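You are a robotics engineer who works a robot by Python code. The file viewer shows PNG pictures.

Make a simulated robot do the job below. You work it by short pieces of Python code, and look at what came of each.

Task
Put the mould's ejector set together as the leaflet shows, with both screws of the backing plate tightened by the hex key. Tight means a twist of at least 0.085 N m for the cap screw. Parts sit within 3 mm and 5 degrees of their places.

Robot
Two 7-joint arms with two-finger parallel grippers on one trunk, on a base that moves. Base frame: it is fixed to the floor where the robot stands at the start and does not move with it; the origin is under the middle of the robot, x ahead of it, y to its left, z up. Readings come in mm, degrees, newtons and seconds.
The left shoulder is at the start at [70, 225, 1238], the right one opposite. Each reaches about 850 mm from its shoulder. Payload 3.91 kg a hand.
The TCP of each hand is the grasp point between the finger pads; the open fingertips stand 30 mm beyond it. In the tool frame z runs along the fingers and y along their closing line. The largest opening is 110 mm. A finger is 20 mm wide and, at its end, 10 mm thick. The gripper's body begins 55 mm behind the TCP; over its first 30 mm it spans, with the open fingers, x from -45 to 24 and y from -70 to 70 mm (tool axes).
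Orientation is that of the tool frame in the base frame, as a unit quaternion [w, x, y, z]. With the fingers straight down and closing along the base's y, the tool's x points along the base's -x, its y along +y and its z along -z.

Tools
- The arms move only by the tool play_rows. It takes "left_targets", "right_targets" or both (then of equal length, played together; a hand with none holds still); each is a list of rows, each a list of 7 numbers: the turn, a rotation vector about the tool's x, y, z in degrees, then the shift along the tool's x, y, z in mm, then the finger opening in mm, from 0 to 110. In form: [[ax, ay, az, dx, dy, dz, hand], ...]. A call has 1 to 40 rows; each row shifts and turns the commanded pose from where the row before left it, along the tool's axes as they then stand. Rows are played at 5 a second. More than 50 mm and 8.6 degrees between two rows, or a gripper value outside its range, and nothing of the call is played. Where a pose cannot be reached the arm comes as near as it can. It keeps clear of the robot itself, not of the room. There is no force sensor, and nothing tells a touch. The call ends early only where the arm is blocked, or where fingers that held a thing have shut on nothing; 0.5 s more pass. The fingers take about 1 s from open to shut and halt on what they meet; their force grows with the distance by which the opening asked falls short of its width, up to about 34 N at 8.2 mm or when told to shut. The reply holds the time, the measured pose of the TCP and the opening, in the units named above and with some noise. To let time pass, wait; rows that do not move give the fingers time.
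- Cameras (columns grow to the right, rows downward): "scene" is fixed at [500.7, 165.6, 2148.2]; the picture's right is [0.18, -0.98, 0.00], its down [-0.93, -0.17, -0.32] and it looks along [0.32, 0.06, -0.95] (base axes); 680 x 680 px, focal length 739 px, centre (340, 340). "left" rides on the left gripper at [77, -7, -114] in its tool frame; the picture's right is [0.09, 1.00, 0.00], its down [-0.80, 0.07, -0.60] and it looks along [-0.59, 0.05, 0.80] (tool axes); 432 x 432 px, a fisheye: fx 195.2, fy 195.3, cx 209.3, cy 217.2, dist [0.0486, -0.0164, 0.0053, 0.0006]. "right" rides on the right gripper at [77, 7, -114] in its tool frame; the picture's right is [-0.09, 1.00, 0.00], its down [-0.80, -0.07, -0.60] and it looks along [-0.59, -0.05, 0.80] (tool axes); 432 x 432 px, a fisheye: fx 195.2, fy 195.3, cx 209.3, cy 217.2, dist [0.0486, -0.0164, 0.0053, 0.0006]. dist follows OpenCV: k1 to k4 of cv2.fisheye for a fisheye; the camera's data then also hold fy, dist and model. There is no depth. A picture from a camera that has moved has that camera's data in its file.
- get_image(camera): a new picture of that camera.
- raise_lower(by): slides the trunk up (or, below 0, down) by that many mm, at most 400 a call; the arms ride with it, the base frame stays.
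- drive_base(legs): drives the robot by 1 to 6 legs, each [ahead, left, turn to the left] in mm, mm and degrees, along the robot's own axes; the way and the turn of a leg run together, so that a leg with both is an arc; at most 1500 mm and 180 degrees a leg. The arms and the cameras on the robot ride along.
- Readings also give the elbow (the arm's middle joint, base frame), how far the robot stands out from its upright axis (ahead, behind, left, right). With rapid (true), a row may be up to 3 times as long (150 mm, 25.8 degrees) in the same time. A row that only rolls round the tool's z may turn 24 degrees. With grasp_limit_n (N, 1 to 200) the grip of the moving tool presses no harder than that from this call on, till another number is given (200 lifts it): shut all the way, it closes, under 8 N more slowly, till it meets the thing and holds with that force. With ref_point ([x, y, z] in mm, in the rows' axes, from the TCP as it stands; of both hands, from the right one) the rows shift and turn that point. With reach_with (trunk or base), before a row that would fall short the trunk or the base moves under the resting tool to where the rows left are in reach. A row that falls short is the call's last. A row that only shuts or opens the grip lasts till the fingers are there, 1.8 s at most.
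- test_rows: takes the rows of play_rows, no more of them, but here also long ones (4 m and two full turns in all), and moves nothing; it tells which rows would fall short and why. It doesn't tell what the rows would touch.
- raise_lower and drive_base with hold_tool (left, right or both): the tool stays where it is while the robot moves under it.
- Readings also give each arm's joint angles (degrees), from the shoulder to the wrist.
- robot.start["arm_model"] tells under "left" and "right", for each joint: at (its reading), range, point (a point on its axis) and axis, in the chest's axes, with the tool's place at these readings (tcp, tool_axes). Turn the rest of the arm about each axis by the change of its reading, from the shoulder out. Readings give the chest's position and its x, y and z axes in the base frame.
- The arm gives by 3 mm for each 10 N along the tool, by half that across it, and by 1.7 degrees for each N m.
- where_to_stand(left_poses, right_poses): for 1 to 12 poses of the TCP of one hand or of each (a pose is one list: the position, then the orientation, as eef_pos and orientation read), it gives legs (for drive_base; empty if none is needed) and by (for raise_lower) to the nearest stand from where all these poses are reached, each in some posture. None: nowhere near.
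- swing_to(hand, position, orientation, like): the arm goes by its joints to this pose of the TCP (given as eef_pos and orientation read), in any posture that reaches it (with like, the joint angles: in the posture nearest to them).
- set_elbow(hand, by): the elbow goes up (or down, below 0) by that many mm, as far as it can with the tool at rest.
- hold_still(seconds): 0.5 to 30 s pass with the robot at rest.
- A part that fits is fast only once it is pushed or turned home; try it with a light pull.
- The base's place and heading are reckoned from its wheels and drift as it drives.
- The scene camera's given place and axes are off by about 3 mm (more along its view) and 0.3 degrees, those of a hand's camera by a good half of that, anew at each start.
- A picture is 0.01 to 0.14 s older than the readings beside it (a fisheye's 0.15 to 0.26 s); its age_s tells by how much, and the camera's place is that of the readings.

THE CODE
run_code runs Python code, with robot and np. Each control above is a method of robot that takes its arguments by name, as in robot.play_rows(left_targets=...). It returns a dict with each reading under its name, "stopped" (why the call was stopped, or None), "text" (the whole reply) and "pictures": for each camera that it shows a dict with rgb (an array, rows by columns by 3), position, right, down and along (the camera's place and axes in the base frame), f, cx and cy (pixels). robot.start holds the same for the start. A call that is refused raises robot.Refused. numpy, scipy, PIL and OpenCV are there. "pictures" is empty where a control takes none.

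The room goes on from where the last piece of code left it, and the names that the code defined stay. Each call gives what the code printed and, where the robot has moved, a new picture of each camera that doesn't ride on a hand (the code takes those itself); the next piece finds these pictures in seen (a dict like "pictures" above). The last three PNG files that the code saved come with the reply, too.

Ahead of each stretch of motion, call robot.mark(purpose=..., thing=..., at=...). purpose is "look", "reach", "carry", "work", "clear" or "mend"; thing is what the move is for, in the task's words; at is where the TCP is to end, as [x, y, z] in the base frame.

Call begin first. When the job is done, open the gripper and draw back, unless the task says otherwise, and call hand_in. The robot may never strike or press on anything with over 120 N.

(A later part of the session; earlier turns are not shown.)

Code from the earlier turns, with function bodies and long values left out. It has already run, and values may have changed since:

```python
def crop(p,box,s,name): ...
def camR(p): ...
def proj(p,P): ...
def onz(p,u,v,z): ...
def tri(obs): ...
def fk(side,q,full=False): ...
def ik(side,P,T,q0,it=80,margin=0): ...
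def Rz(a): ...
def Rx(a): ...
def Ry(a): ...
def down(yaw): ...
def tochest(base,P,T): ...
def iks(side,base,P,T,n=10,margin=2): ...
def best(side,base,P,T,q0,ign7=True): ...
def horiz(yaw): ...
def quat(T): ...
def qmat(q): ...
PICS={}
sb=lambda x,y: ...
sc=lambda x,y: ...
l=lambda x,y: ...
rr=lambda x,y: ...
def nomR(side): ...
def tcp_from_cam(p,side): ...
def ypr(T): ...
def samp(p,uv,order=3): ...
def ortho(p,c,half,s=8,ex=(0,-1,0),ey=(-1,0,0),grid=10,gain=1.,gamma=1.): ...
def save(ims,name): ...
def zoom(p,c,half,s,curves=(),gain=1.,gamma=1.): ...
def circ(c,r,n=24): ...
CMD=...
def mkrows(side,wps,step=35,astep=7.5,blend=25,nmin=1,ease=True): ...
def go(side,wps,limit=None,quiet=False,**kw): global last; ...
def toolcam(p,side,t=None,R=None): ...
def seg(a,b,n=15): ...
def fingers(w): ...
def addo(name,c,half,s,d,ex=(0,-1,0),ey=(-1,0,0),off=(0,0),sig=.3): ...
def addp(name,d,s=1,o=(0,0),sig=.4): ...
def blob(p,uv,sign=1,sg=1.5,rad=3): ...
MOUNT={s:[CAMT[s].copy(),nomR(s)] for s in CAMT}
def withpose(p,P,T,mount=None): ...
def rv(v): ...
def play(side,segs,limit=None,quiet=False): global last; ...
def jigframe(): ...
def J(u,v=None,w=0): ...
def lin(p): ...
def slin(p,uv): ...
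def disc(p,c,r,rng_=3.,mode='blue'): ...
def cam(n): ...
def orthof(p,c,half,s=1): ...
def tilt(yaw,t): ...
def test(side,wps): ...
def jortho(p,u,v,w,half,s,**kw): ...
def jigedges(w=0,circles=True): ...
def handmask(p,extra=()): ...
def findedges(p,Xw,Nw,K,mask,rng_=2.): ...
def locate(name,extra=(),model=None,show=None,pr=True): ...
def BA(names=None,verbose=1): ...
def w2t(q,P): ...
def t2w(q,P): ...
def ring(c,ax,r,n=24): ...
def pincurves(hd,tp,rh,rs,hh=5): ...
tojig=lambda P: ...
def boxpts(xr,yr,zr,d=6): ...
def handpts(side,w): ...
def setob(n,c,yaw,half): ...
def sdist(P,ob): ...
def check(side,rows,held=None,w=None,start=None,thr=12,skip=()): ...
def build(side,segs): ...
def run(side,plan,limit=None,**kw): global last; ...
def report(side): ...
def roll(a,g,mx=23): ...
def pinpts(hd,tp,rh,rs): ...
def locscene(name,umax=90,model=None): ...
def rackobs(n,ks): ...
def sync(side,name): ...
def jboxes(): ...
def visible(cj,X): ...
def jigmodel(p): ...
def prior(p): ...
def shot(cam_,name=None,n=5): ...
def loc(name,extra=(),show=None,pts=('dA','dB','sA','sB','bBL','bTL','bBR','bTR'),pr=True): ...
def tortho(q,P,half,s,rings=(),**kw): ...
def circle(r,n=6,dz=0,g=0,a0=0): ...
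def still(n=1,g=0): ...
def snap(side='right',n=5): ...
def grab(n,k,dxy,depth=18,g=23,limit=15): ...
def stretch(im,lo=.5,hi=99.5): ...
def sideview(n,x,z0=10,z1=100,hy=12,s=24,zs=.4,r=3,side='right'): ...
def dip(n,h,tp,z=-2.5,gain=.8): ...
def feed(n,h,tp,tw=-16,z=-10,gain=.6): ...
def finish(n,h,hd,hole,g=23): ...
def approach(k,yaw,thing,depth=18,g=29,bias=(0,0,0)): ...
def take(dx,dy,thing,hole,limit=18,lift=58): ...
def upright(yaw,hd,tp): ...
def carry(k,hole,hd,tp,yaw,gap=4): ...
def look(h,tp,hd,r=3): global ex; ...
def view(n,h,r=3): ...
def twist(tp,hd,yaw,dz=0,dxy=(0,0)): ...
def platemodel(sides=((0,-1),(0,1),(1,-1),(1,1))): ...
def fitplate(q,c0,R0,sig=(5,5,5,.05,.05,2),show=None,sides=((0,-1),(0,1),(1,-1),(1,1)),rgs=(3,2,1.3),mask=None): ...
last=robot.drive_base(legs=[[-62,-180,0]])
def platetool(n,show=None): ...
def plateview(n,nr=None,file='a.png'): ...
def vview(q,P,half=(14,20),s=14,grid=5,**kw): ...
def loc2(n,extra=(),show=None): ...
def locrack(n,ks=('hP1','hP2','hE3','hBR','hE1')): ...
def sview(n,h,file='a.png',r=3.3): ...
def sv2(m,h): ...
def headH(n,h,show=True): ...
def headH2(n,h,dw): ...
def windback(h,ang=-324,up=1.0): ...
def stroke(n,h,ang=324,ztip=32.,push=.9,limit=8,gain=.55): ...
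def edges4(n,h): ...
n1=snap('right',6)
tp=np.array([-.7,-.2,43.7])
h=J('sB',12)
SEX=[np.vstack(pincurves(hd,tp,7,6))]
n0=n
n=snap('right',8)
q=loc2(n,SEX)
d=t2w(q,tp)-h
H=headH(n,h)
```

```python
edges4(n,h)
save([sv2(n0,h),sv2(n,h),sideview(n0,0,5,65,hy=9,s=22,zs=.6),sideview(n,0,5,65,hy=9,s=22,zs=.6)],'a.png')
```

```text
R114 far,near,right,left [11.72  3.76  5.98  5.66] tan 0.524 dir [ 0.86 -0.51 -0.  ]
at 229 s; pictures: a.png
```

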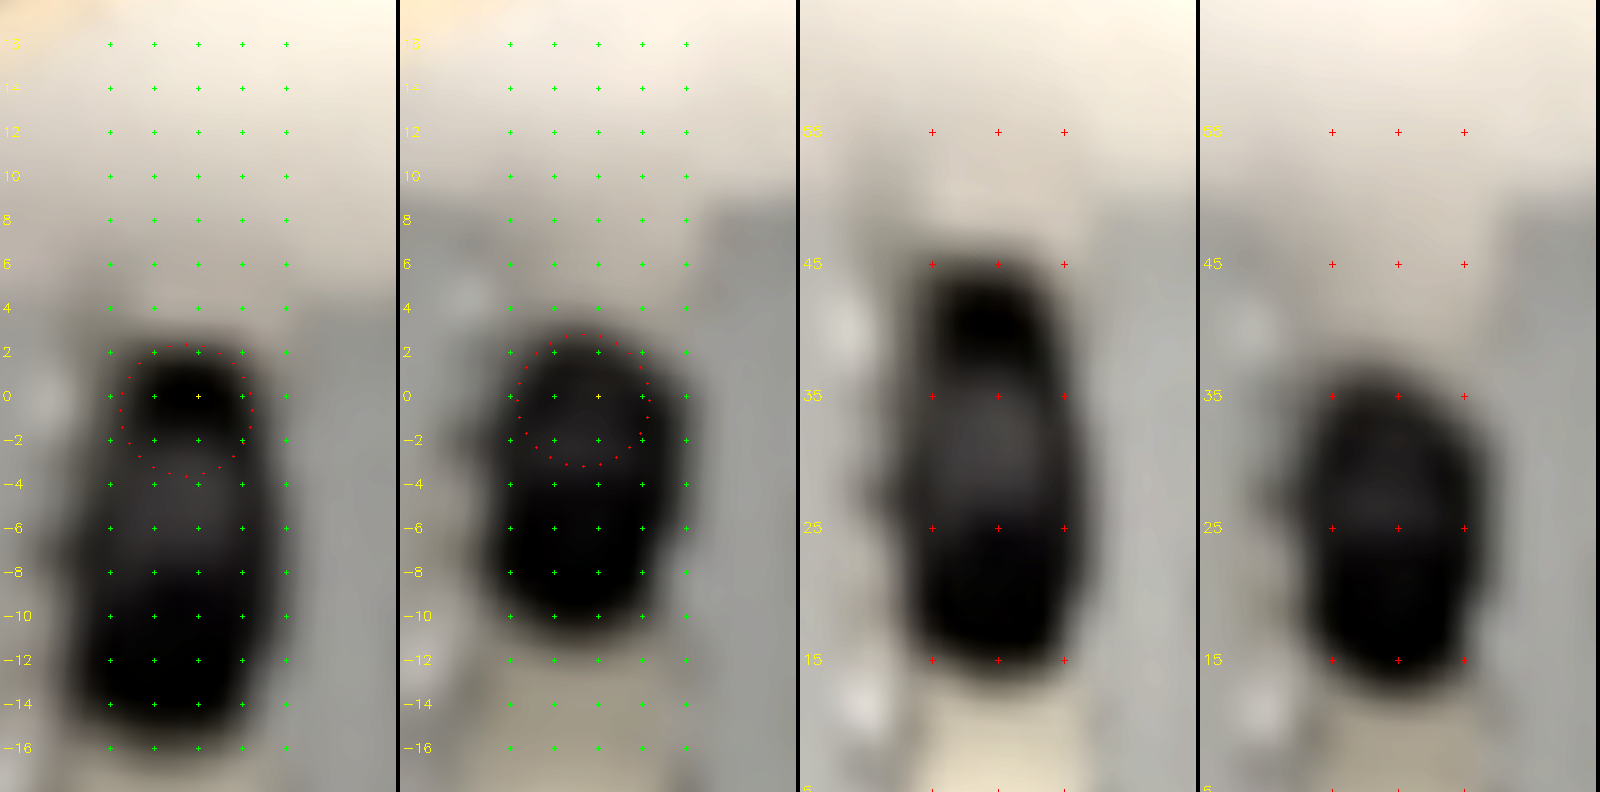

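```python
robot.mark(purpose='work',thing='second cap screw',at=(h+[0,0,30]).tolist())
run('right',build('right',[('rows',[[0,0,0,-.1,-.45,1.1,0]]),roll(300,0,24),still(2)]),limit=8)
n1=snap('right',8); q=loc2(n1,SEX); print('hole in tool',w2t(q,h)); headH(n1,h)
n2=windback(h,ang=-300,up=2.2); edges4(n2,h)
save([sv2(m,h) for m in (n,n1,n2)],'a.png')
```

```text
right cmd [ 783.21   -9.15 1011.05] meas-cmd [-2.11  1.65  0.35] [ 0.14 -0.07 -0.2 ] w 8.5 j [115.6, 30.5, -107.6, 127.8, -73.2, 14.4, 151.5] chest 1239.2 t 232.0
R115 tcp [ 780.01   -7.55 1011.99] [34.19 -0.11 -0.01] d [-1.45  0.99  0.42  0.01 -0.07 -0.67] n 44 rms 0.35 tcp-cmd [-3.19  1.6   0.95]
    {'bBL': [-0.6, -1.6], 'bBR': [-1.6, 0.6]}
hole in tool [ 0.   -1.26 30.45]
R115 far edge 11.55 head top over plate 10.66
right cmd [ 783.21   -9.15 1013.25] meas-cmd [-1.31  2.25 -0.15] [0.16 0.2  0.29] w 14.7 j [140.6, 18.1, -132.5, 129.9, -43.3, 23.7, -141.6] chest 1238.6 t 236.0
R116 tcp [ 781.63   -8.56 1013.53] [-25.05   0.19  -0.11] d [-0.49 -1.39 -0.37 -0.23 -0.07 -0.38] n 138 rms 0.24 tcp-cmd [-1.58  0.59  0.28]
    {'bBL': [0.1, 0.3], 'bBR': [0.0, 0.3]}
hole in tool [ 0.66 -0.31 31.98]
R116 far edge 10.55 head top over plate 9.41
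R116 far,near,right,left [10.54  4.22  5.    5.28] tan 0.519 dir [ 0.86 -0.51 -0.  ]
at 236 s; pictures: scene, a.png
```

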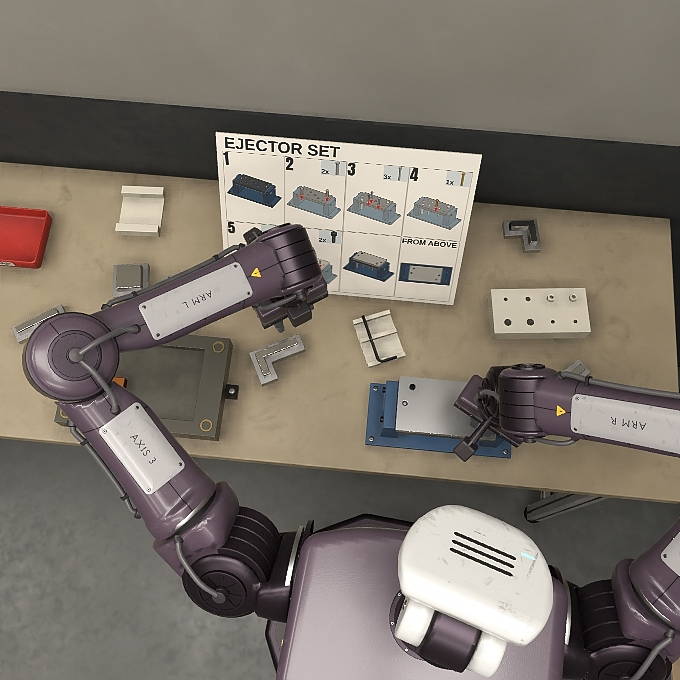

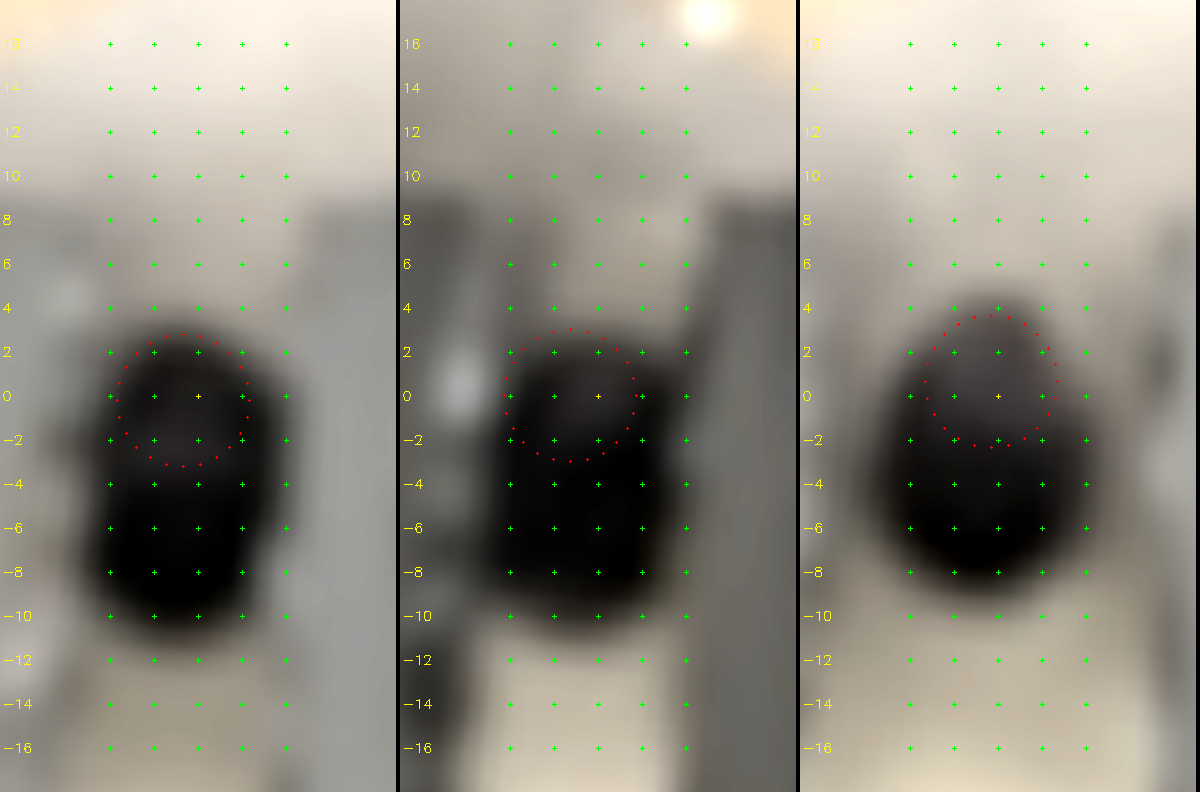

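```python
n3=stroke(n2,h,ang=300); n4=windback(h,ang=-300,up=1.0); edges4(n4,h)
n5=stroke(n4,h,ang=300); n6=windback(h,ang=-300,up=1.0); edges4(n6,h)
save([sv2(m,h) for m in (n2,n4,n6,n5)],'a.png')
```

```text
right cmd [ 782.81   -9.15 1012.36] meas-cmd [-2.91  1.75  0.44] [ 0.07 -0.22 -0.31] w 8.9 j [116.1, 30.3, -108.0, 127.9, -72.8, 14.6, 151.8] chest 1239.9 t 240.3
R117 tcp [ 780.98   -8.17 1012.47] [34.54 -0.12 -0.01] d [-0.1  -0.3  -1.01  0.04  0.07 -0.25] n 58 rms 0.34 tcp-cmd [-1.83  0.98  0.11]
    {'bBL': [-0.7, -0.2], 'bBR': [-0.4, 0.3]}
hole in tool [ 0.46 -0.21 30.92]
R117 far edge 10.45 head top over plate 9.06
right cmd [ 782.81   -9.15 1013.36] meas-cmd [-4.81  0.65  0.04] [0.14 0.09 0.4 ] w 15.2 j [139.9, 19.2, -131.5, 130.3, -44.8, 23.4, -142.1] chest 1238.1 t 244.5
R118 tcp [ 779.79   -8.9  1013.45] [-24.57   0.2   -0.03] d [-0.03  0.07 -0.52 -0.11  0.02 -0.03] n 134 rms 0.25 tcp-cmd [-3.02  0.25  0.09]
    {'bBL': [0.0, 0.4], 'bBR': [-0.1, 0.2]}
hole in tool [-0.87  0.73 31.9 ]
R118 far edge 10.5 head top over plate 9.18
R118 far,near,right,left [10.5   3.5   4.78  5.4 ] tan 0.528 dir [ 0.87 -0.49 -0.  ]
right cmd [ 783.41   -8.99 1012.51] meas-cmd [-3.31  0.59  1.09] [ 0.43 -0.22 -0.09] w 9.0 j [115.8, 30.8, -107.5, 127.9, -73.1, 14.5, 151.3] chest 1239.9 t 249.0
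R119 tcp [ 780.74   -7.15 1013.85] [33.22 -0.38  0.24] d [-0.91  1.06 -0.32  0.05 -0.   -1.75] n 33 rms 0.33 tcp-cmd [-2.68  1.84  1.33]
    {'bBL': [0.1, -3.6], 'bBR': [-2.4, 0.6]}
hole in tool [ 0.96 -1.35 32.29]
R119 far edge 11.15 head top over plate 10.19
right cmd [ 783.41   -8.99 1013.51] meas-cmd [-1.41  0.89  0.19] [ 0.22 -0.05  0.29] w 14.7 j [139.5, 19.2, -131.4, 130.1, -45.0, 22.8, -141.9] chest 1240.0 t 253.2
R120 tcp [ 781.4    -8.13 1012.91] [-24.87   0.     0.12] d [-1.04 -0.52 -0.37 -0.16 -0.03 -0.15] n 139 rms 0.23 tcp-cmd [-2.02  0.86 -0.6 ]
    {'bBL': [-0.0, 0.4], 'bBR': [0.0, 0.3]}
hole in tool [ 0.38 -0.72 31.36]
R120 far edge 9.7 head top over plate 7.93
R120 far,near,right,left [9.7  3.58 5.   5.32] tan 0.527 dir [ 0.86 -0.51 -0.  ]
at 253 s; pictures: scene, a.png
```

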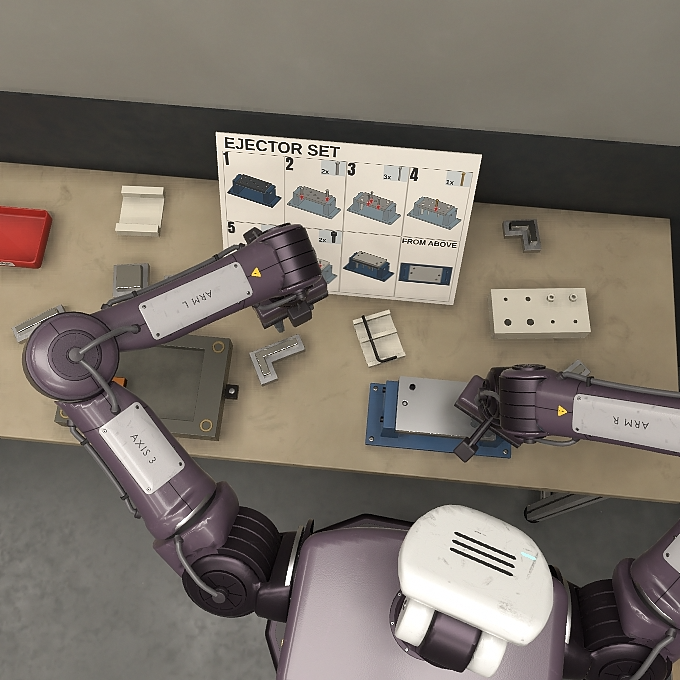

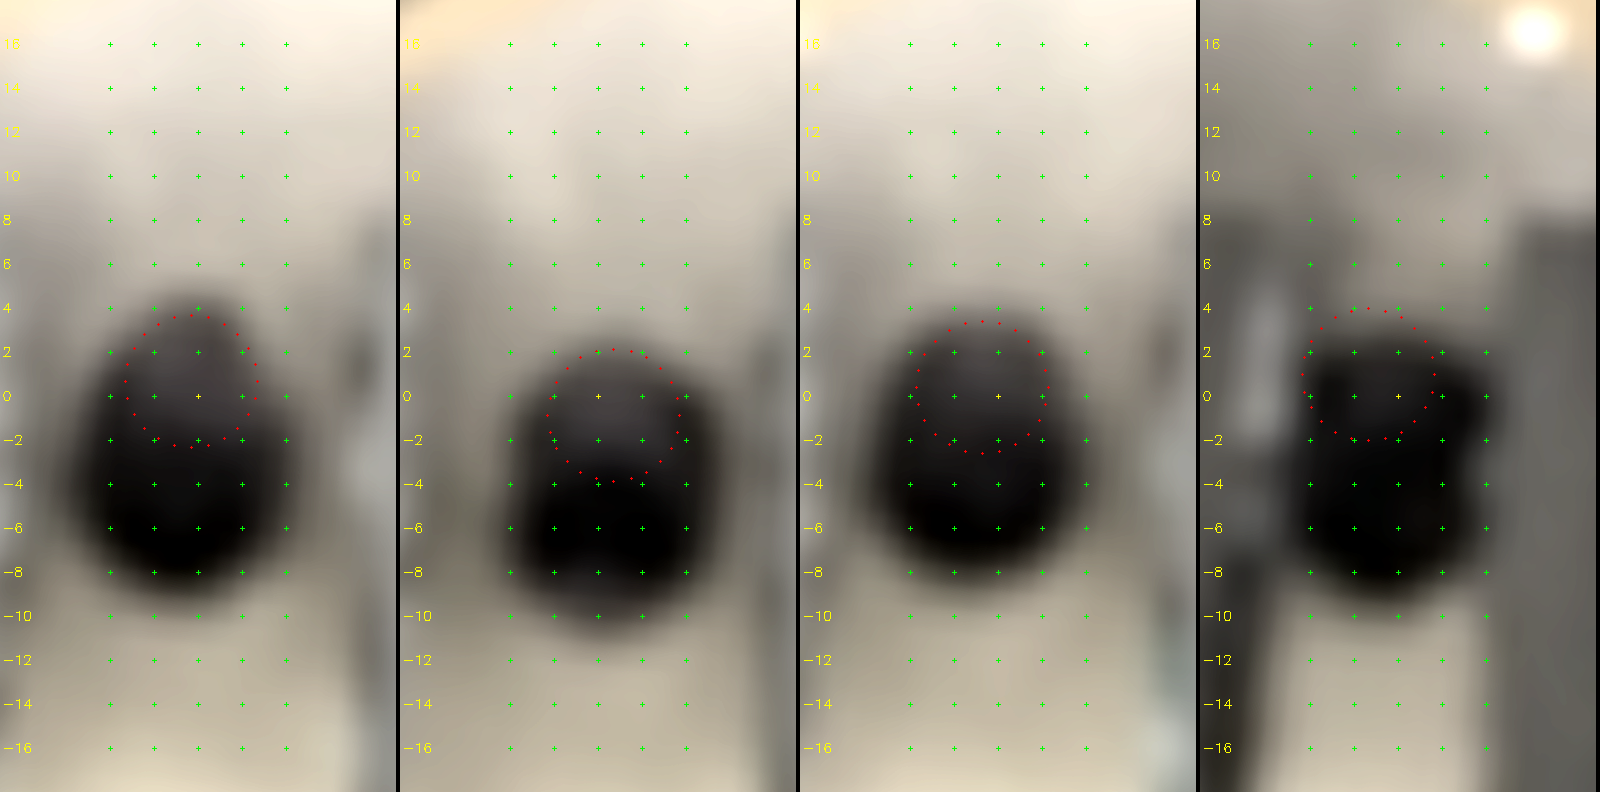

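```python
n7=stroke(n6,h,ang=300,limit=6); n8=windback(h,ang=-240,up=1.0); edges4(n8,h)
save([sv2(m,h) for m in (n6,n7,n8)],'a.png'); crop(PICS[n8],(0,0,432,300),3,'b.png')
```

```text
right cmd [ 783.06   -9.26 1012.96] meas-cmd [-2.56  0.56  0.14] [ 0.29 -0.15  0.17] w 9.0 j [116.2, 30.8, -108.0, 128.0, -72.6, 14.7, 151.2] chest 1240.0 t 257.8
R121 tcp [ 780.48   -7.14 1013.68] [33.24 -0.27  0.23] d [-0.8   1.94 -0.4   0.05  0.01 -1.94] n 35 rms 0.34 tcp-cmd [-2.58  2.13  0.72]
    {'bBL': [0.1, -3.6], 'bBR': [-2.4, 0.5]}
hole in tool [ 0.69 -1.49 32.12]
R121 far edge 10.65 head top over plate 9.41
right cmd [ 783.06   -9.26 1013.96] meas-cmd [-2.86  1.26  0.44] [ 0.18 -0.32  0.35] w 14.8 j [134.6, 23.1, -125.8, 130.0, -52.4, 21.3, -83.9] chest 1237.8 t 261.4
R122 tcp [ 780.22   -8.72 1014.49] [-84.68   0.24   0.28] d [-0.53 -0.94 -0.72 -0.04  0.05 -0.1 ] n 96 rms 0.24 tcp-cmd [-2.84  0.55  0.53]
    {}
hole in tool [-0.04  0.4  32.94]
R122 far edge 8.95 head top over plate 6.84
R122 far,near,right,left [8.94 4.44 5.1  5.98] tan 0.518 dir [ 0.01 -1.   -0.  ]
at 261 s; pictures: scene, a.png, b.png
```

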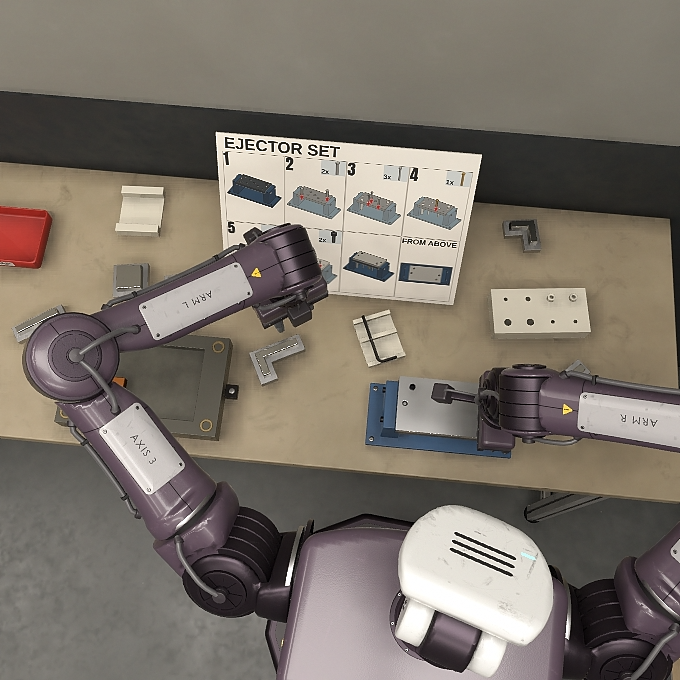

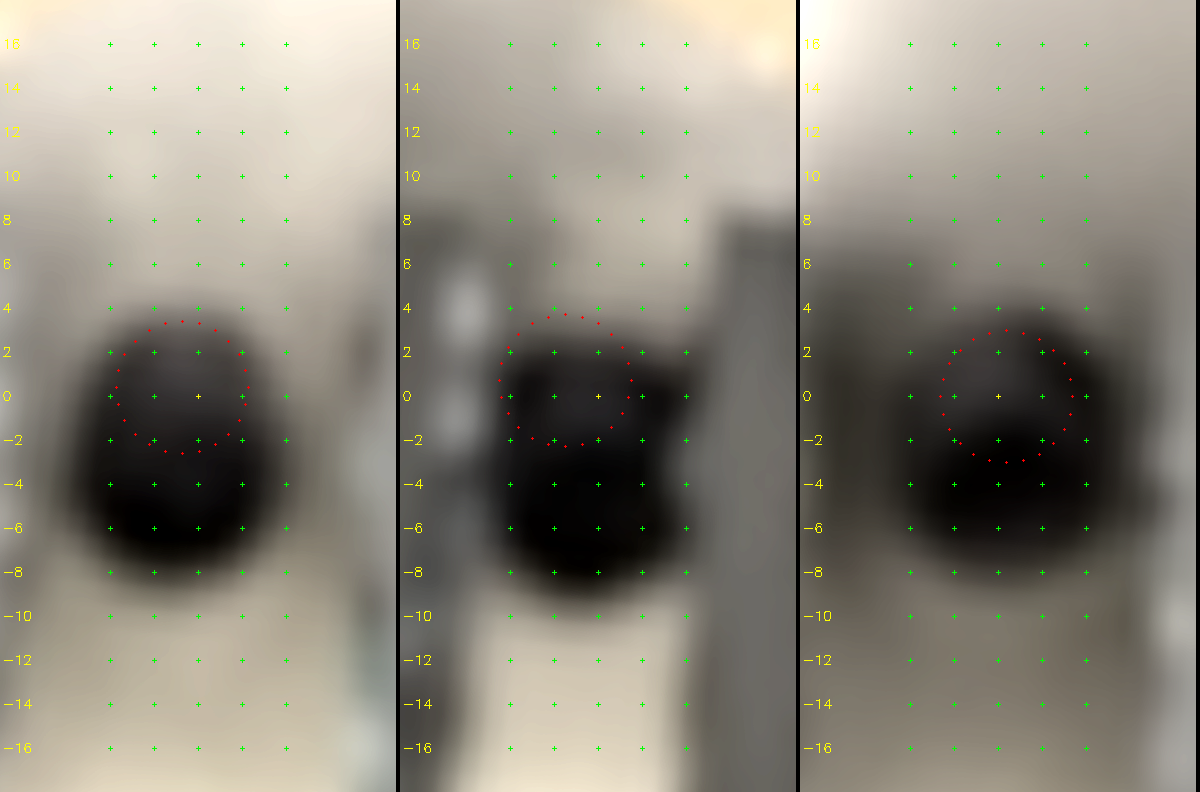

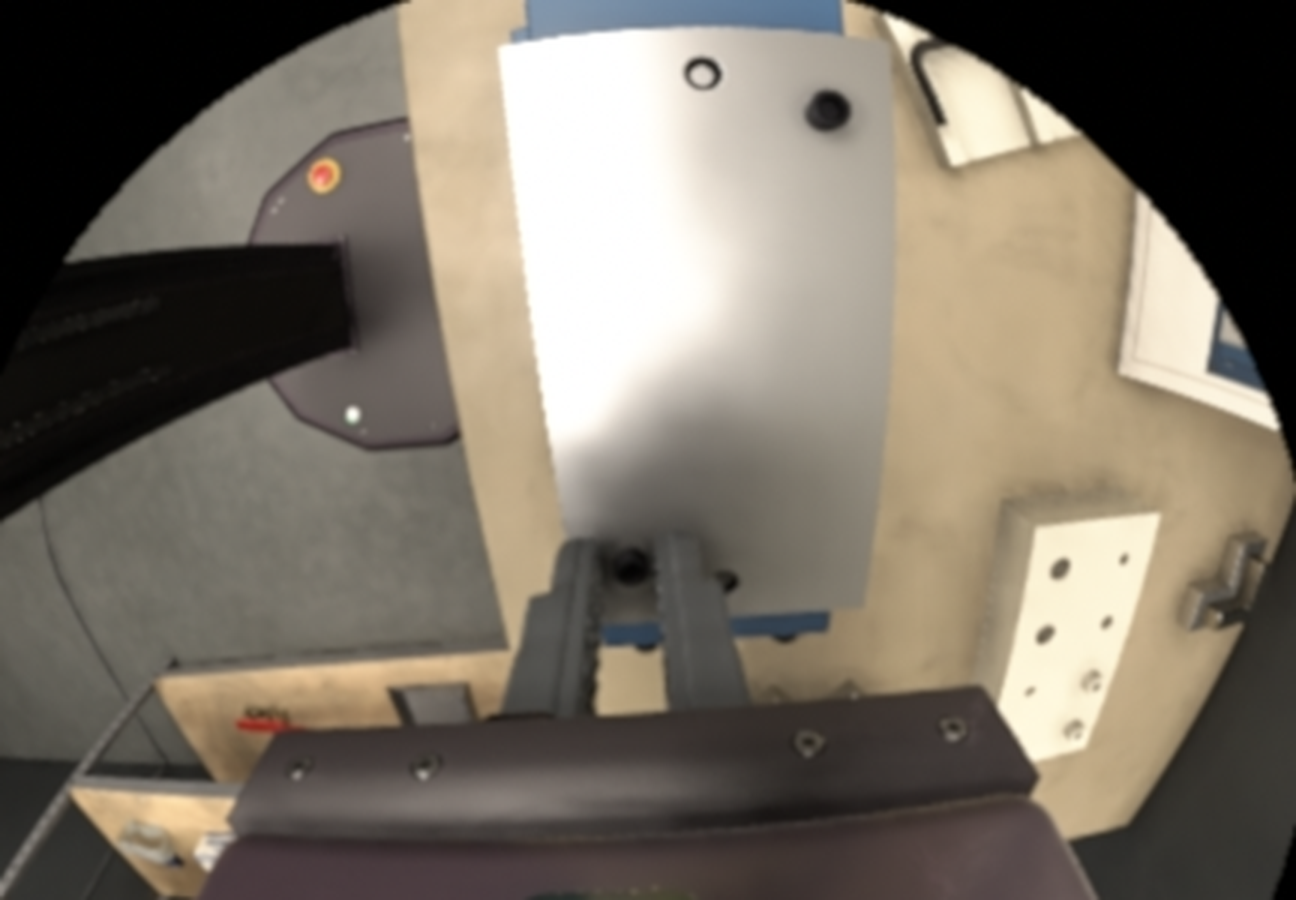

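```python
n9=stroke(n8,h,ang=200,limit=5,push=.5,ztip=31.8); edges4(n9,h); YAW_B=75.
a=np.radians(29); kd=np.array([np.cos(a),np.sin(a),0]); kr=np.array([np.sin(a),-np.cos(a),0])
KC=np.array([932.,180.,895.5])
save([ortho(cam(m),KC,(48,62),5.5,ex=kr,ey=-kd,gamma=.8) for m in ('R106','L84','S0')],'a.png')
save([stretch(jortho(cam('R122'),-58,27,18.4,9,40,grid=0,gamma=.5)),jortho(cam('R122'),-58,27,18.4,9,40,grid=2,gain=5,gamma=.8)],'b.png')
```

```text
right cmd [ 783.28   -9.27 1012.83] meas-cmd [-2.68  1.17 -0.03] [ 0.07 -0.09 -0.11] w 9.4 j [118.7, 30.0, -110.5, 128.2, -70.2, 15.7, 111.9] chest 1238.6 t 265.0
R123 tcp [ 779.67   -9.   1014.41] [75.05 -0.02 -0.1 ] d [-1.85 -0.71  1.16 -0.06 -0.01  0.06] n 74 rms 0.20 tcp-cmd [-3.62  0.27  1.58]
    {'bBR': [-0.5, 0.8]}
hole in tool [-0.69 -0.91 32.86]
R123 far edge 8.45 head top over plate 5.88
R123 far,near,right,left [8.44 5.08 4.66 5.38] tan 0.53 dir [ 0.36  0.93 -0.  ]
at 265 s; pictures: scene, a.png, b.png
```

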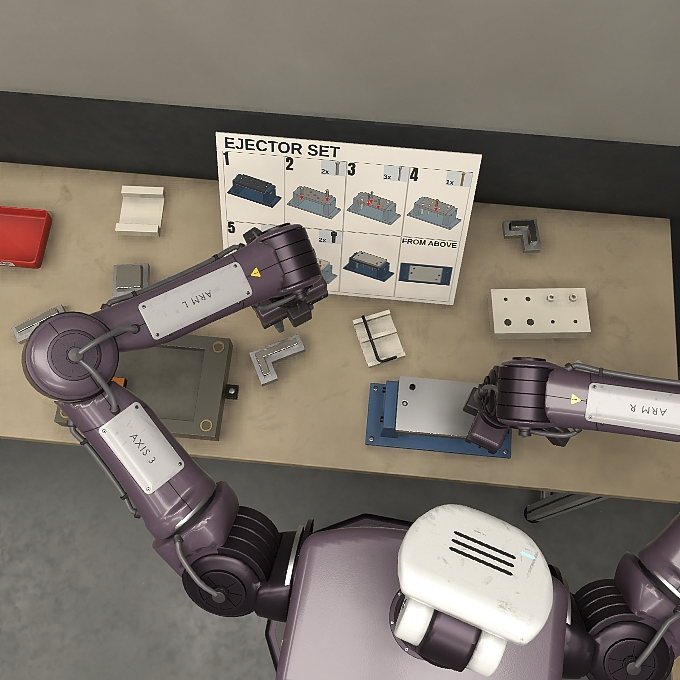

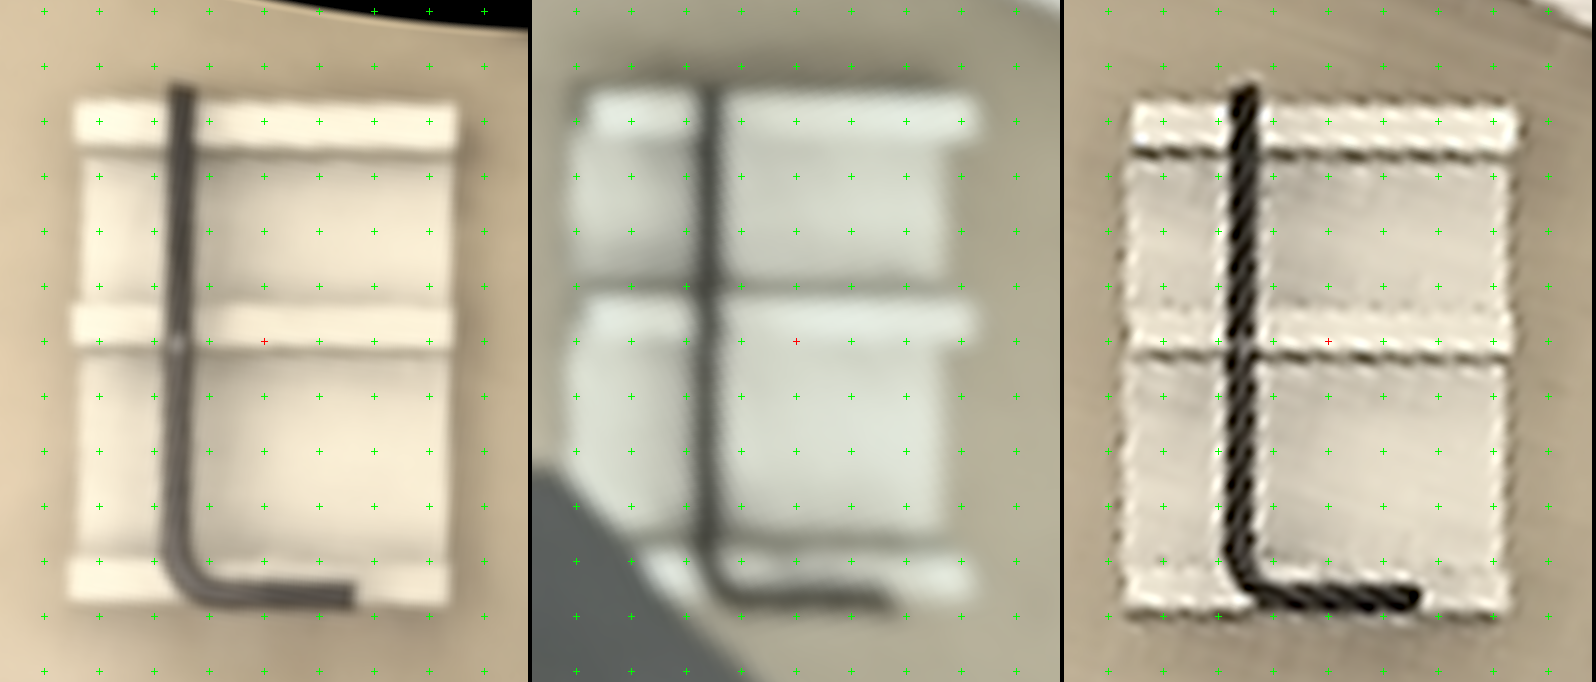

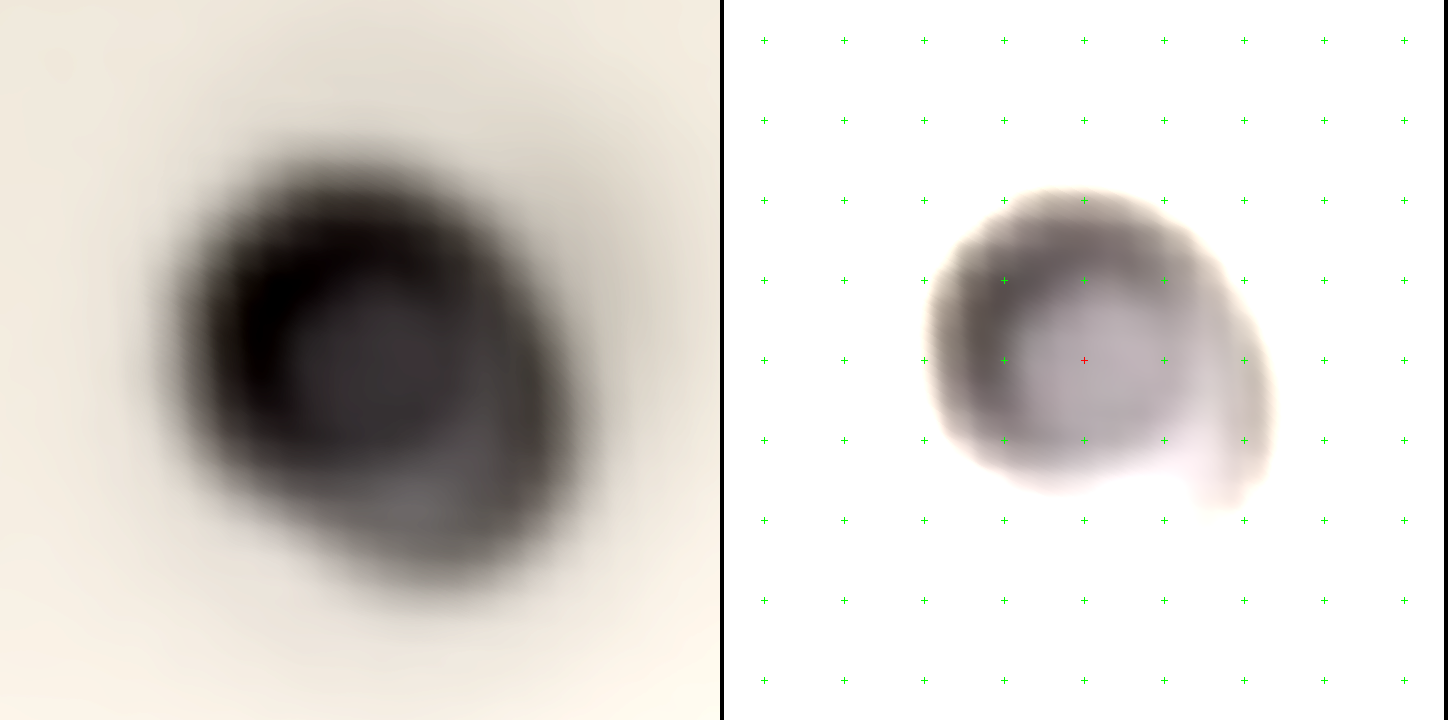

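```python
B=(430,73.5,0,1240); qL=last['left_joint angles']; qR=last['right_joint angles']
for K in ((880,120),(860,170),(840,120),(900,150)):
  for z in (1070,1110):
    for psi in (-30,-45,-60):
        TL=horiz(psi); PL_=np.array([*K,z])-TL[:,2]*21
        print(K,z,psi,best('left',B,PL_,TL,[100,30,-110,110,0,20,100]),best('right',B,(*K,z+55),down(psi+90),qR),best('right',B,(*K,z+110),down(psi+90),qR)[1])
print(horiz(-45))
```

```text
(880, 120) 1070 -30 (array([  48.,   59., -103.,  138.,   55.,  -25.,   32.]), 6, np.float64(0.0)) (array([ 137.,   -1., -120.,   91.,  -58.,   47.,  122.]), 22, np.float64(0.0)) 21
(880, 120) 1070 -45 (array([  60.,   71., -105.,  136.,   34.,  -10.,   52.]), 8, np.float64(0.0)) (array([ 137.,   -1., -120.,   91.,  -58.,   47.,  137.]), 22, np.float64(0.0)) 21
(880, 120) 1070 -60 (array([ 59.,  74., -96., 129.,  19.,  10.,  62.]), 15, np.float64(0.0)) (array([ 137.,   -1., -120.,   91.,  -58.,   47.,  152.]), 22, np.float64(0.0)) 21
(880, 120) 1110 -30 (array([  63.,   61., -112.,  143.,   56.,  -32.,   36.]), 1, np.float64(0.0)) (array([ 142.,   -2., -121.,   88.,  -59.,   53.,  120.]), 21, np.float64(0.0)) 19
(880, 120) 1110 -45 (array([  69.,   74., -107.,  140.,   30.,  -14.,   57.]), 4, np.float64(0.0)) (array([ 142.,   -2., -121.,   88.,  -59.,   53.,  135.]), 21, np.float64(0.0)) 19
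(880, 120) 1110 -60 (array([ 66.,  77., -96., 133.,  15.,   7.,  67.]), 11, np.float64(0.0)) (array([ 142.,   -2., -121.,   88.,  -59.,   53.,  150.]), 21, np.float64(0.0)) 19
(860, 170) 1070 -30 (array([  51.,   73., -110.,  143.,   54.,  -16.,   36.]), 1, np.float64(0.0)) (array([ 137.,   -8., -117.,   86.,  -58.,   48.,  127.]), 15, np.float64(0.0)) 14
(860, 170) 1070 -45 (array([  52.,   84., -100.,  139.,   32.,    0.,   53.]), 5, np.float64(0.0)) (array([ 137.,   -8., -117.,   86.,  -58.,   48.,  142.]), 15, np.float64(0.0)) 14
(860, 170) 1070 -60 (array([ 13.,  84., -50., 132.,  15.,  19.,  60.]), 12, np.float64(0.0)) (array([ 137.,   -8., -117.,   86.,  -58.,   48.,  157.]), 15, np.float64(0.0)) 14
(860, 170) 1110 -30 (array([  62.,   77., -114.,  148.,   51.,  -21.,   40.]), -4, np.float64(0.0)) (array([ 142.,   -8., -117.,   84.,  -59.,   55.,  125.]), 15, np.float64(0.0)) 13
(860, 170) 1110 -45 (array([ 51.,  88., -91., 144.,  27.,  -3.,  58.]), 0, np.float64(0.0)) (array([ 142.,   -8., -117.,   84.,  -59.,   55.,  140.]), 15, np.float64(0.0)) 13
(860, 170) 1110 -60 (array([ 42.,  89., -73., 136.,  15.,  17.,  67.]), 8, np.float64(0.0)) (array([ 142.,   -8., -117.,   84.,  -59.,   55.,  155.]), 15, np.float64(0.0)) 13
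(840, 120) 1070 -30 (array([  39.,   60., -103.,  143.,   61.,  -21.,   21.]), 1, np.float64(0.0)) (array([ 139.,    2., -116.,   99.,  -57.,   45.,  129.]), 25, np.float64(0.0)) 24
(840, 120) 1070 -45 (array([  57.,   73., -110.,  142.,   39.,   -9.,   45.]), 2, np.float64(0.0)) (array([ 139.,    2., -116.,   99.,  -57.,   45.,  144.]), 25, np.float64(0.0)) 24
(840, 120) 1070 -60 (array([ 58.,  79., -99., 136.,  21.,   9.,  57.]), 8, np.float64(0.0)) (array([ 139.,    2., -116.,   99.,  -57.,   45.,  159.]), 25, np.float64(0.0)) 24
(840, 120) 1110 -30 (array([  52.,   60., -110.,  149.,   64.,  -28.,   22.]), -5, np.float64(0.0)) (array([ 144.,    2., -116.,   97.,  -58.,   51.,  127.]), 25, np.float64(0.0)) 19
(840, 120) 1110 -45 (array([  66.,   77., -111.,  147.,   34.,  -13.,   50.]), -3, np.float64(0.0)) (array([ 144.,    2., -116.,   97.,  -58.,   51.,  142.]), 25, np.float64(0.0)) 19
(840, 120) 1110 -60 (array([ 64.,  82., -98., 140.,  17.,   6.,  62.]), 4, np.float64(0.0)) (array([ 144.,    2., -116.,   97.,  -58.,   51.,  157.]), 25, np.float64(0.0)) 19
(900, 150) 1070 -30 (array([  55.,   66., -106.,  137.,   50.,  -22.,   42.]), 7, np.float64(0.0)) (array([ 135.,   -8., -121.,   80.,  -60.,   50.,  119.]), 15, np.float64(0.0)) 14
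(900, 150) 1070 -45 (array([  59.,   75., -101.,  133.,   30.,   -4.,   57.]), 11, np.float64(0.0)) (array([ 135.,   -8., -121.,   80.,  -60.,   50.,  134.]), 15, np.float64(0.0)) 14
(900, 150) 1070 -60 (array([ 57.,  77., -91., 125.,  17.,  15.,  65.]), 19, np.float64(0.0)) (array([ 135.,   -8., -121.,   80.,  -60.,   50.,  149.]), 15, np.float64(0.0)) 14
(900, 150) 1110 -30 (array([  67.,   69., -111.,  141.,   47.,  -28.,   47.]), 3, np.float64(0.0)) (array([ 140.,   -9., -122.,   78.,  -60.,   56.,  118.]), 14, np.float64(0.0)) 11
(900, 150) 1110 -45 (array([  66.,   79., -101.,  137.,   25.,   -8.,   62.]), 7, np.float64(0.0)) (array([ 140.,   -9., -122.,   78.,  -60.,   56.,  133.]), 14, np.float64(0.0)) 11
(900, 150) 1110 -60 (array([ 63.,  80., -90., 129.,  14.,  13.,  69.]), 15, np.float64(0.0)) (array([ 140.,   -9., -122.,   78.,  -60.,   56.,  148.]), 14, np.float64(0.0)) 11
[[-0.    0.71  0.71]
 [ 0.    0.71 -0.71]
 [-1.    0.   -0.  ]]
at 265 s; pictures: none, as the robot has not moved
```

```python
def elbow(side,q): 
    P,T,pts,ax=fk(side,q,True); return (pts[3]+[435,73.5,1240]).round(0),(pts[4]+[435,73.5,1240]).round(0)
print(elbow('left',qL),last['left_elbow'])
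for K in ((920,120),(930,70),(950,110),(910,60)):
  for z in (1040,1070):
    for psi in (-45,-58):
        TL=horiz(psi); PL_=np.array([*K,z])-TL[:,2]*21; b=best('left',B,PL_,TL,[100,30,-110,110,0,20,100]); b2=best('left',B,PL_-TL[:,2]*50,TL,b[0])
        print(K,z,psi,b[:2],b2[1],elbow('left',b[0]),best('right',B,(*K,z+55),down(psi+90),qR)[:2])
```

```text
(array([ 673.,  504., 1378.]), array([ 865.,  307., 1302.])) [667.4, 502.2, 1374.8]
(920, 120) 1040 -45 (array([ 53.,  65., -97., 126.,  31.,  -6.,  55.]), 18) 13 (array([ 615.,  562., 1152.]), array([ 721.,  323., 1036.])) (array([ 130.,   -4., -123.,   82.,  -60.,   45.,  131.]), 19)
(920, 120) 1040 -58 (array([ 53.,  68., -90., 120.,  19.,  11.,  61.]), 24) 20 (array([ 606.,  569., 1162.]), array([ 759.,  357., 1047.])) (array([ 130.,   -4., -123.,   82.,  -60.,   45.,  144.]), 19)
(920, 120) 1070 -45 (array([  60.,   68., -100.,  129.,   29.,   -9.,   58.]), 15) 9 (array([ 612.,  569., 1172.]), array([ 724.,  331., 1061.])) (array([ 134.,   -5., -124.,   81.,  -60.,   49.,  130.]), 18)
(920, 120) 1070 -58 (array([ 59.,  70., -92., 123.,  17.,   8.,  64.]), 21) 17 (array([ 605.,  574., 1178.]), array([ 761.,  358., 1074.])) (array([ 134.,   -5., -124.,   81.,  -60.,   49.,  143.]), 18)
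(930, 70) 1040 -45 (array([ 53.,  55., -95., 122.,  31., -13.,  53.]), 22) 15 (array([ 651.,  533., 1126.]), array([ 741.,  279., 1031.])) (array([ 131.,    3., -125.,   86.,  -61.,   43.,  126.]), 22)
(930, 70) 1040 -58 (array([ 53.,  58., -89., 117.,  18.,   4.,  60.]), 27) 21 (array([ 642.,  542., 1135.]), array([ 776.,  309., 1041.])) (array([ 131.,    3., -125.,   86.,  -61.,   43.,  139.]), 22)
(930, 70) 1070 -45 (array([ 60.,  57., -99., 126.,  30., -16.,  56.]), 18) 11 (array([ 655.,  540., 1148.]), array([ 739.,  282., 1056.])) (array([ 135.,    3., -125.,   85.,  -61.,   47.,  126.]), 22)
(930, 70) 1070 -58 (array([ 59.,  60., -91., 121.,  17.,   1.,  63.]), 23) 18 (array([ 644.,  548., 1154.]), array([ 776.,  309., 1071.])) (array([ 135.,    3., -125.,   85.,  -61.,   47.,  139.]), 22)
(950, 110) 1040 -45 (array([ 53.,  61., -93., 120.,  28.,  -7.,  57.]), 24) 17 (array([ 631.,  551., 1142.]), array([ 754.,  318., 1033.])) (array([ 128.,   -5., -125.,   75.,  -62.,   46.,  125.]), 18)
(950, 110) 1040 -58 (array([ 52.,  63., -85., 115.,  15.,  11.,  62.]), 29) 25 (array([ 623.,  557., 1147.]), array([ 788.,  345., 1049.])) (array([ 128.,   -5., -125.,   75.,  -62.,   46.,  138.]), 18)
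(950, 110) 1070 -45 (array([ 60.,  63., -95., 124.,  26., -10.,  61.]), 20) 14 (array([ 634.,  557., 1162.]), array([ 757.,  318., 1067.])) (array([ 132.,   -6., -126.,   73.,  -62.,   51.,  124.]), 17)
(950, 110) 1070 -58 (array([ 57.,  65., -87., 118.,  14.,   9.,  66.]), 26) 22 (array([ 623.,  562., 1163.]), array([ 788.,  347., 1073.])) (array([ 132.,   -6., -126.,   73.,  -62.,   51.,  137.]), 17)
(910, 60) 1040 -45 (array([ 53.,  54., -98., 125.,  34., -15.,  49.]), 19) 12 (array([ 653.,  530., 1123.]), array([ 721.,  268., 1030.])) (array([ 133.,    7., -124.,   93.,  -60.,   41.,  129.]), 23)
(910, 60) 1040 -58 (array([  67.,   57., -108.,  120.,   28.,    0.,   61.]), 24) 18 (array([ 664.,  540., 1165.]), array([ 759.,  302., 1039.])) (array([ 133.,    7., -124.,   93.,  -60.,   41.,  142.]), 23)
(910, 60) 1070 -45 (array([  61.,   56., -102.,  128.,   34.,  -19.,   53.]), 16) 8 (array([ 660.,  536., 1148.]), array([ 726.,  274., 1055.])) (array([ 137.,    6., -124.,   92.,  -61.,   46.,  128.]), 23)
(910, 60) 1070 -58 (array([ 61.,  60., -95., 124.,  19.,  -1.,  61.]), 20) 14 (array([ 647.,  549., 1158.]), array([ 761.,  302., 1071.])) (array([ 137.,    6., -124.,   92.,  -61.,   46.,  141.]), 23)
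at 265 s; pictures: none, as the robot has not moved
```

```python
def run2(pl,pr,limit=None):
    global last
    L,R=list(pl[0]),list(pr[0]); n=max(len(L),len(R))
    L+=[[0,0,0,0,0,0,L[-1][6]]]*(n-len(L)); R+=[[0,0,0,0,0,0,R[-1][6]]]*(n-len(R))
    a=dict(left_targets=L,right_targets=R)
    if limit: a['grasp_limit_n']=limit
    last=robot.play_rows(**a); CMD['left']=pl[1]; CMD['right']=pr[1]
    if last['stopped']: print('!!',last['text'])
    report('left'); report('right')
a=np.radians(28.3); kd=np.array([np.cos(a),np.sin(a),0]); kr=np.array([np.sin(a),-np.cos(a),0])
GK=np.array([943.,203.5,895.5]); TK=down(-151.7)
setob('scB',J('sB',15),0,(5,5,3.5))
CMD['right']=[np.array([780.3,-8.7,1013.5]),down(75),0.]; CMD['left']=[np.array([893.1,322.2,1039.]),down(-139.9),40.]
robot.mark(purpose='clear',thing='second cap screw',at=[880,30,1190])
run('right',build('right',[24]))
P=CMD['right'][0]
pr=build('right',[([(P+[2,0,40],down(70),None),((880,30,1190),down(32),30)],dict(step=30,blend=30))])
pl=build('left',[([(GK+[-3,6,75],TK,24),(GK+[0,0,40],TK,24)],dict(step=30,blend=30)),still(2,24)])
check('right',pr[0]); check('left',pl[0],thr=30)
robot.mark(purpose='reach',thing='hex key',at=(GK+[0,0,21]).tolist())
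run2(pl,pr)
nK=snap('left',8); q=loc2(nK); print('key in tool',w2t(q,GK),kd@q['T'])
save([ortho(q,GK-kd*20,(40,60),7,ex=kr,ey=-kd,gamma=.8),zoom(q,(209,170),(75,85),5,[GK+np.linspace(-67,25,24)[:,None]*kd])],'a.png')
```

```text
right cmd [ 780.3   -8.7 1013.5] meas-cmd [-1.5  0.1 -0.6] [ 0.23 -0.11 -0.11] w 24.3 j [118.6, 30.0, -110.5, 128.2, -70.2, 15.7, 112.0] chest 1238.6 t 266.0
rows 9 clearance {('fing', 'dB'): (11.7, 0), ('fing', 'bplate'): (6.5, 0), ('fing', 'scB'): (5.8, 0)} end [ 880.   30. 1190.]
rows 9 clearance {('fing', 'keyrest'): (6.5, 6), ('fing', 'table'): (25.2, 6)} end [943.  203.5 935.5]
left cmd [943.  203.5 935.5] meas-cmd [-4.5 -5.1 -2.2] [0.08 0.14 0.41] w 24.8 j [110.9, 22.4, -127.8, 93.7, -59.4, 17.3, 7.8] chest 1239.2 t 268.3
right cmd [ 880.   30. 1190.] meas-cmd [-0.2 -0.4  0.4] [ 0.33  0.09 -0.06] w 30.5 j [144.6, 14.4, -118.8, 97.7, -70.5, 50.0, 136.9] chest 1239.2 t 268.3
L124 tcp [939.13 199.51 934.24] [-151.41    0.     -0.1 ] d [0. 0. 0. 0. 0. 0.] n 0 rms nan tcp-cmd [-3.87 -3.99 -1.26]
    {}
key in tool [ 5.31 -1.59 38.74] [1.   0.01 0.  ]
at 268 s; pictures: scene, a.png
```

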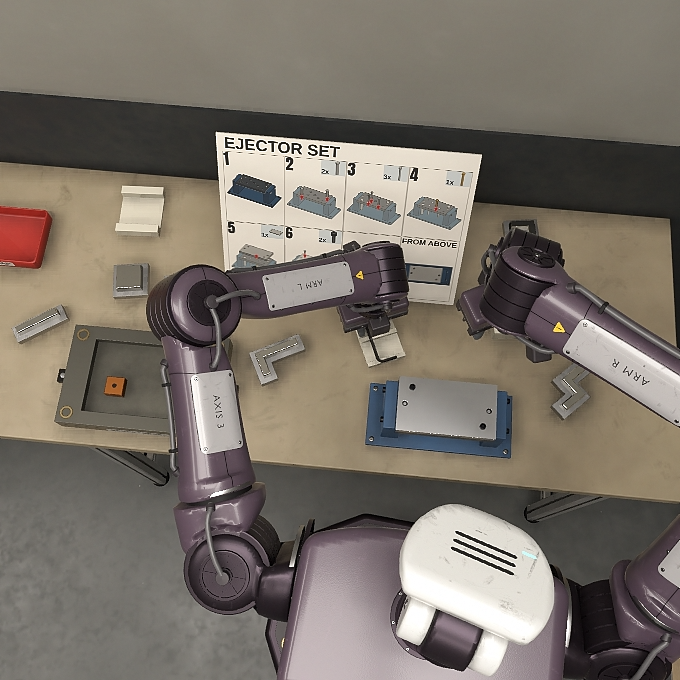

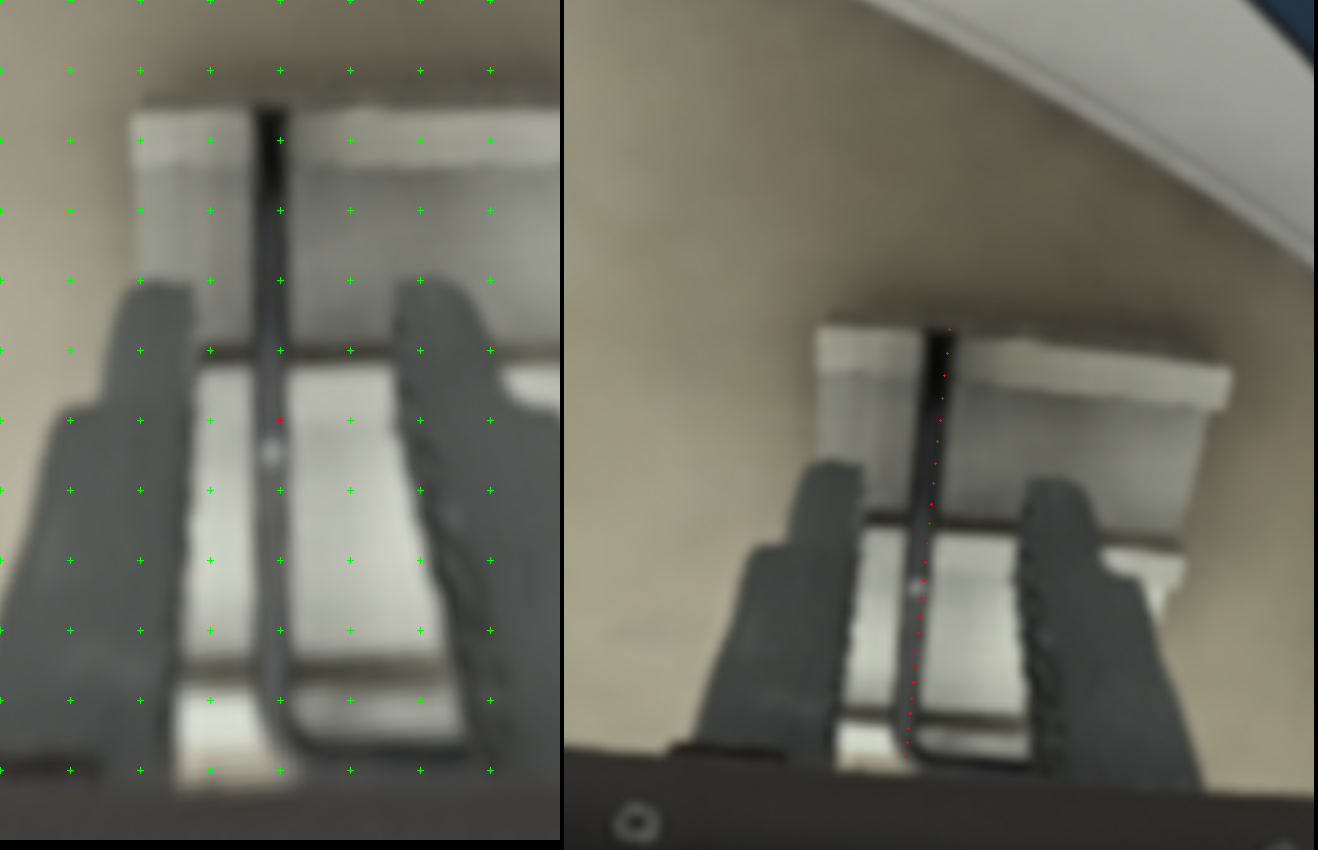

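```python
run('left',build('left',[('rows',[[0,0,-.2,5.8,-2.8,4,20],[0,0,0,0,0,8,18],[0,0,0,0,0,5.5,18]]),still(2,18)]))
n0=nK; nK=snap('left',8); q=cam(nK); GK2=GK+kd*1-kr*1.4; print('key in tool',w2t(q,GK2),q['tcp'],ypr(q['T']))
tc=toolcam(PICS[nK],'left',*MOUNT['left'])
save([tortho(q,t2w(q,[0,0,w2t(q,GK2)[2]]),(30,50),8,grid=5,gamma=.8),zoom(tc,(209,180),(60,66),6,[fingers(18)],gamma=.8)],'a.png')
```

```text
left cmd [946.78 208.72 918.  ] meas-cmd [-2.28 -1.32 -3.6 ] [0.08 0.14 0.21] w 17.6 j [107.6, 23.1, -127.3, 91.3, -59.5, 15.4, 5.4] chest 1240.6 t 269.4
key in tool [-2.65  0.44 20.3 ] [945.36 206.82 915.8 ] [-151.42   -0.01   -0.13]
at 269 s; pictures: scene, a.png
```

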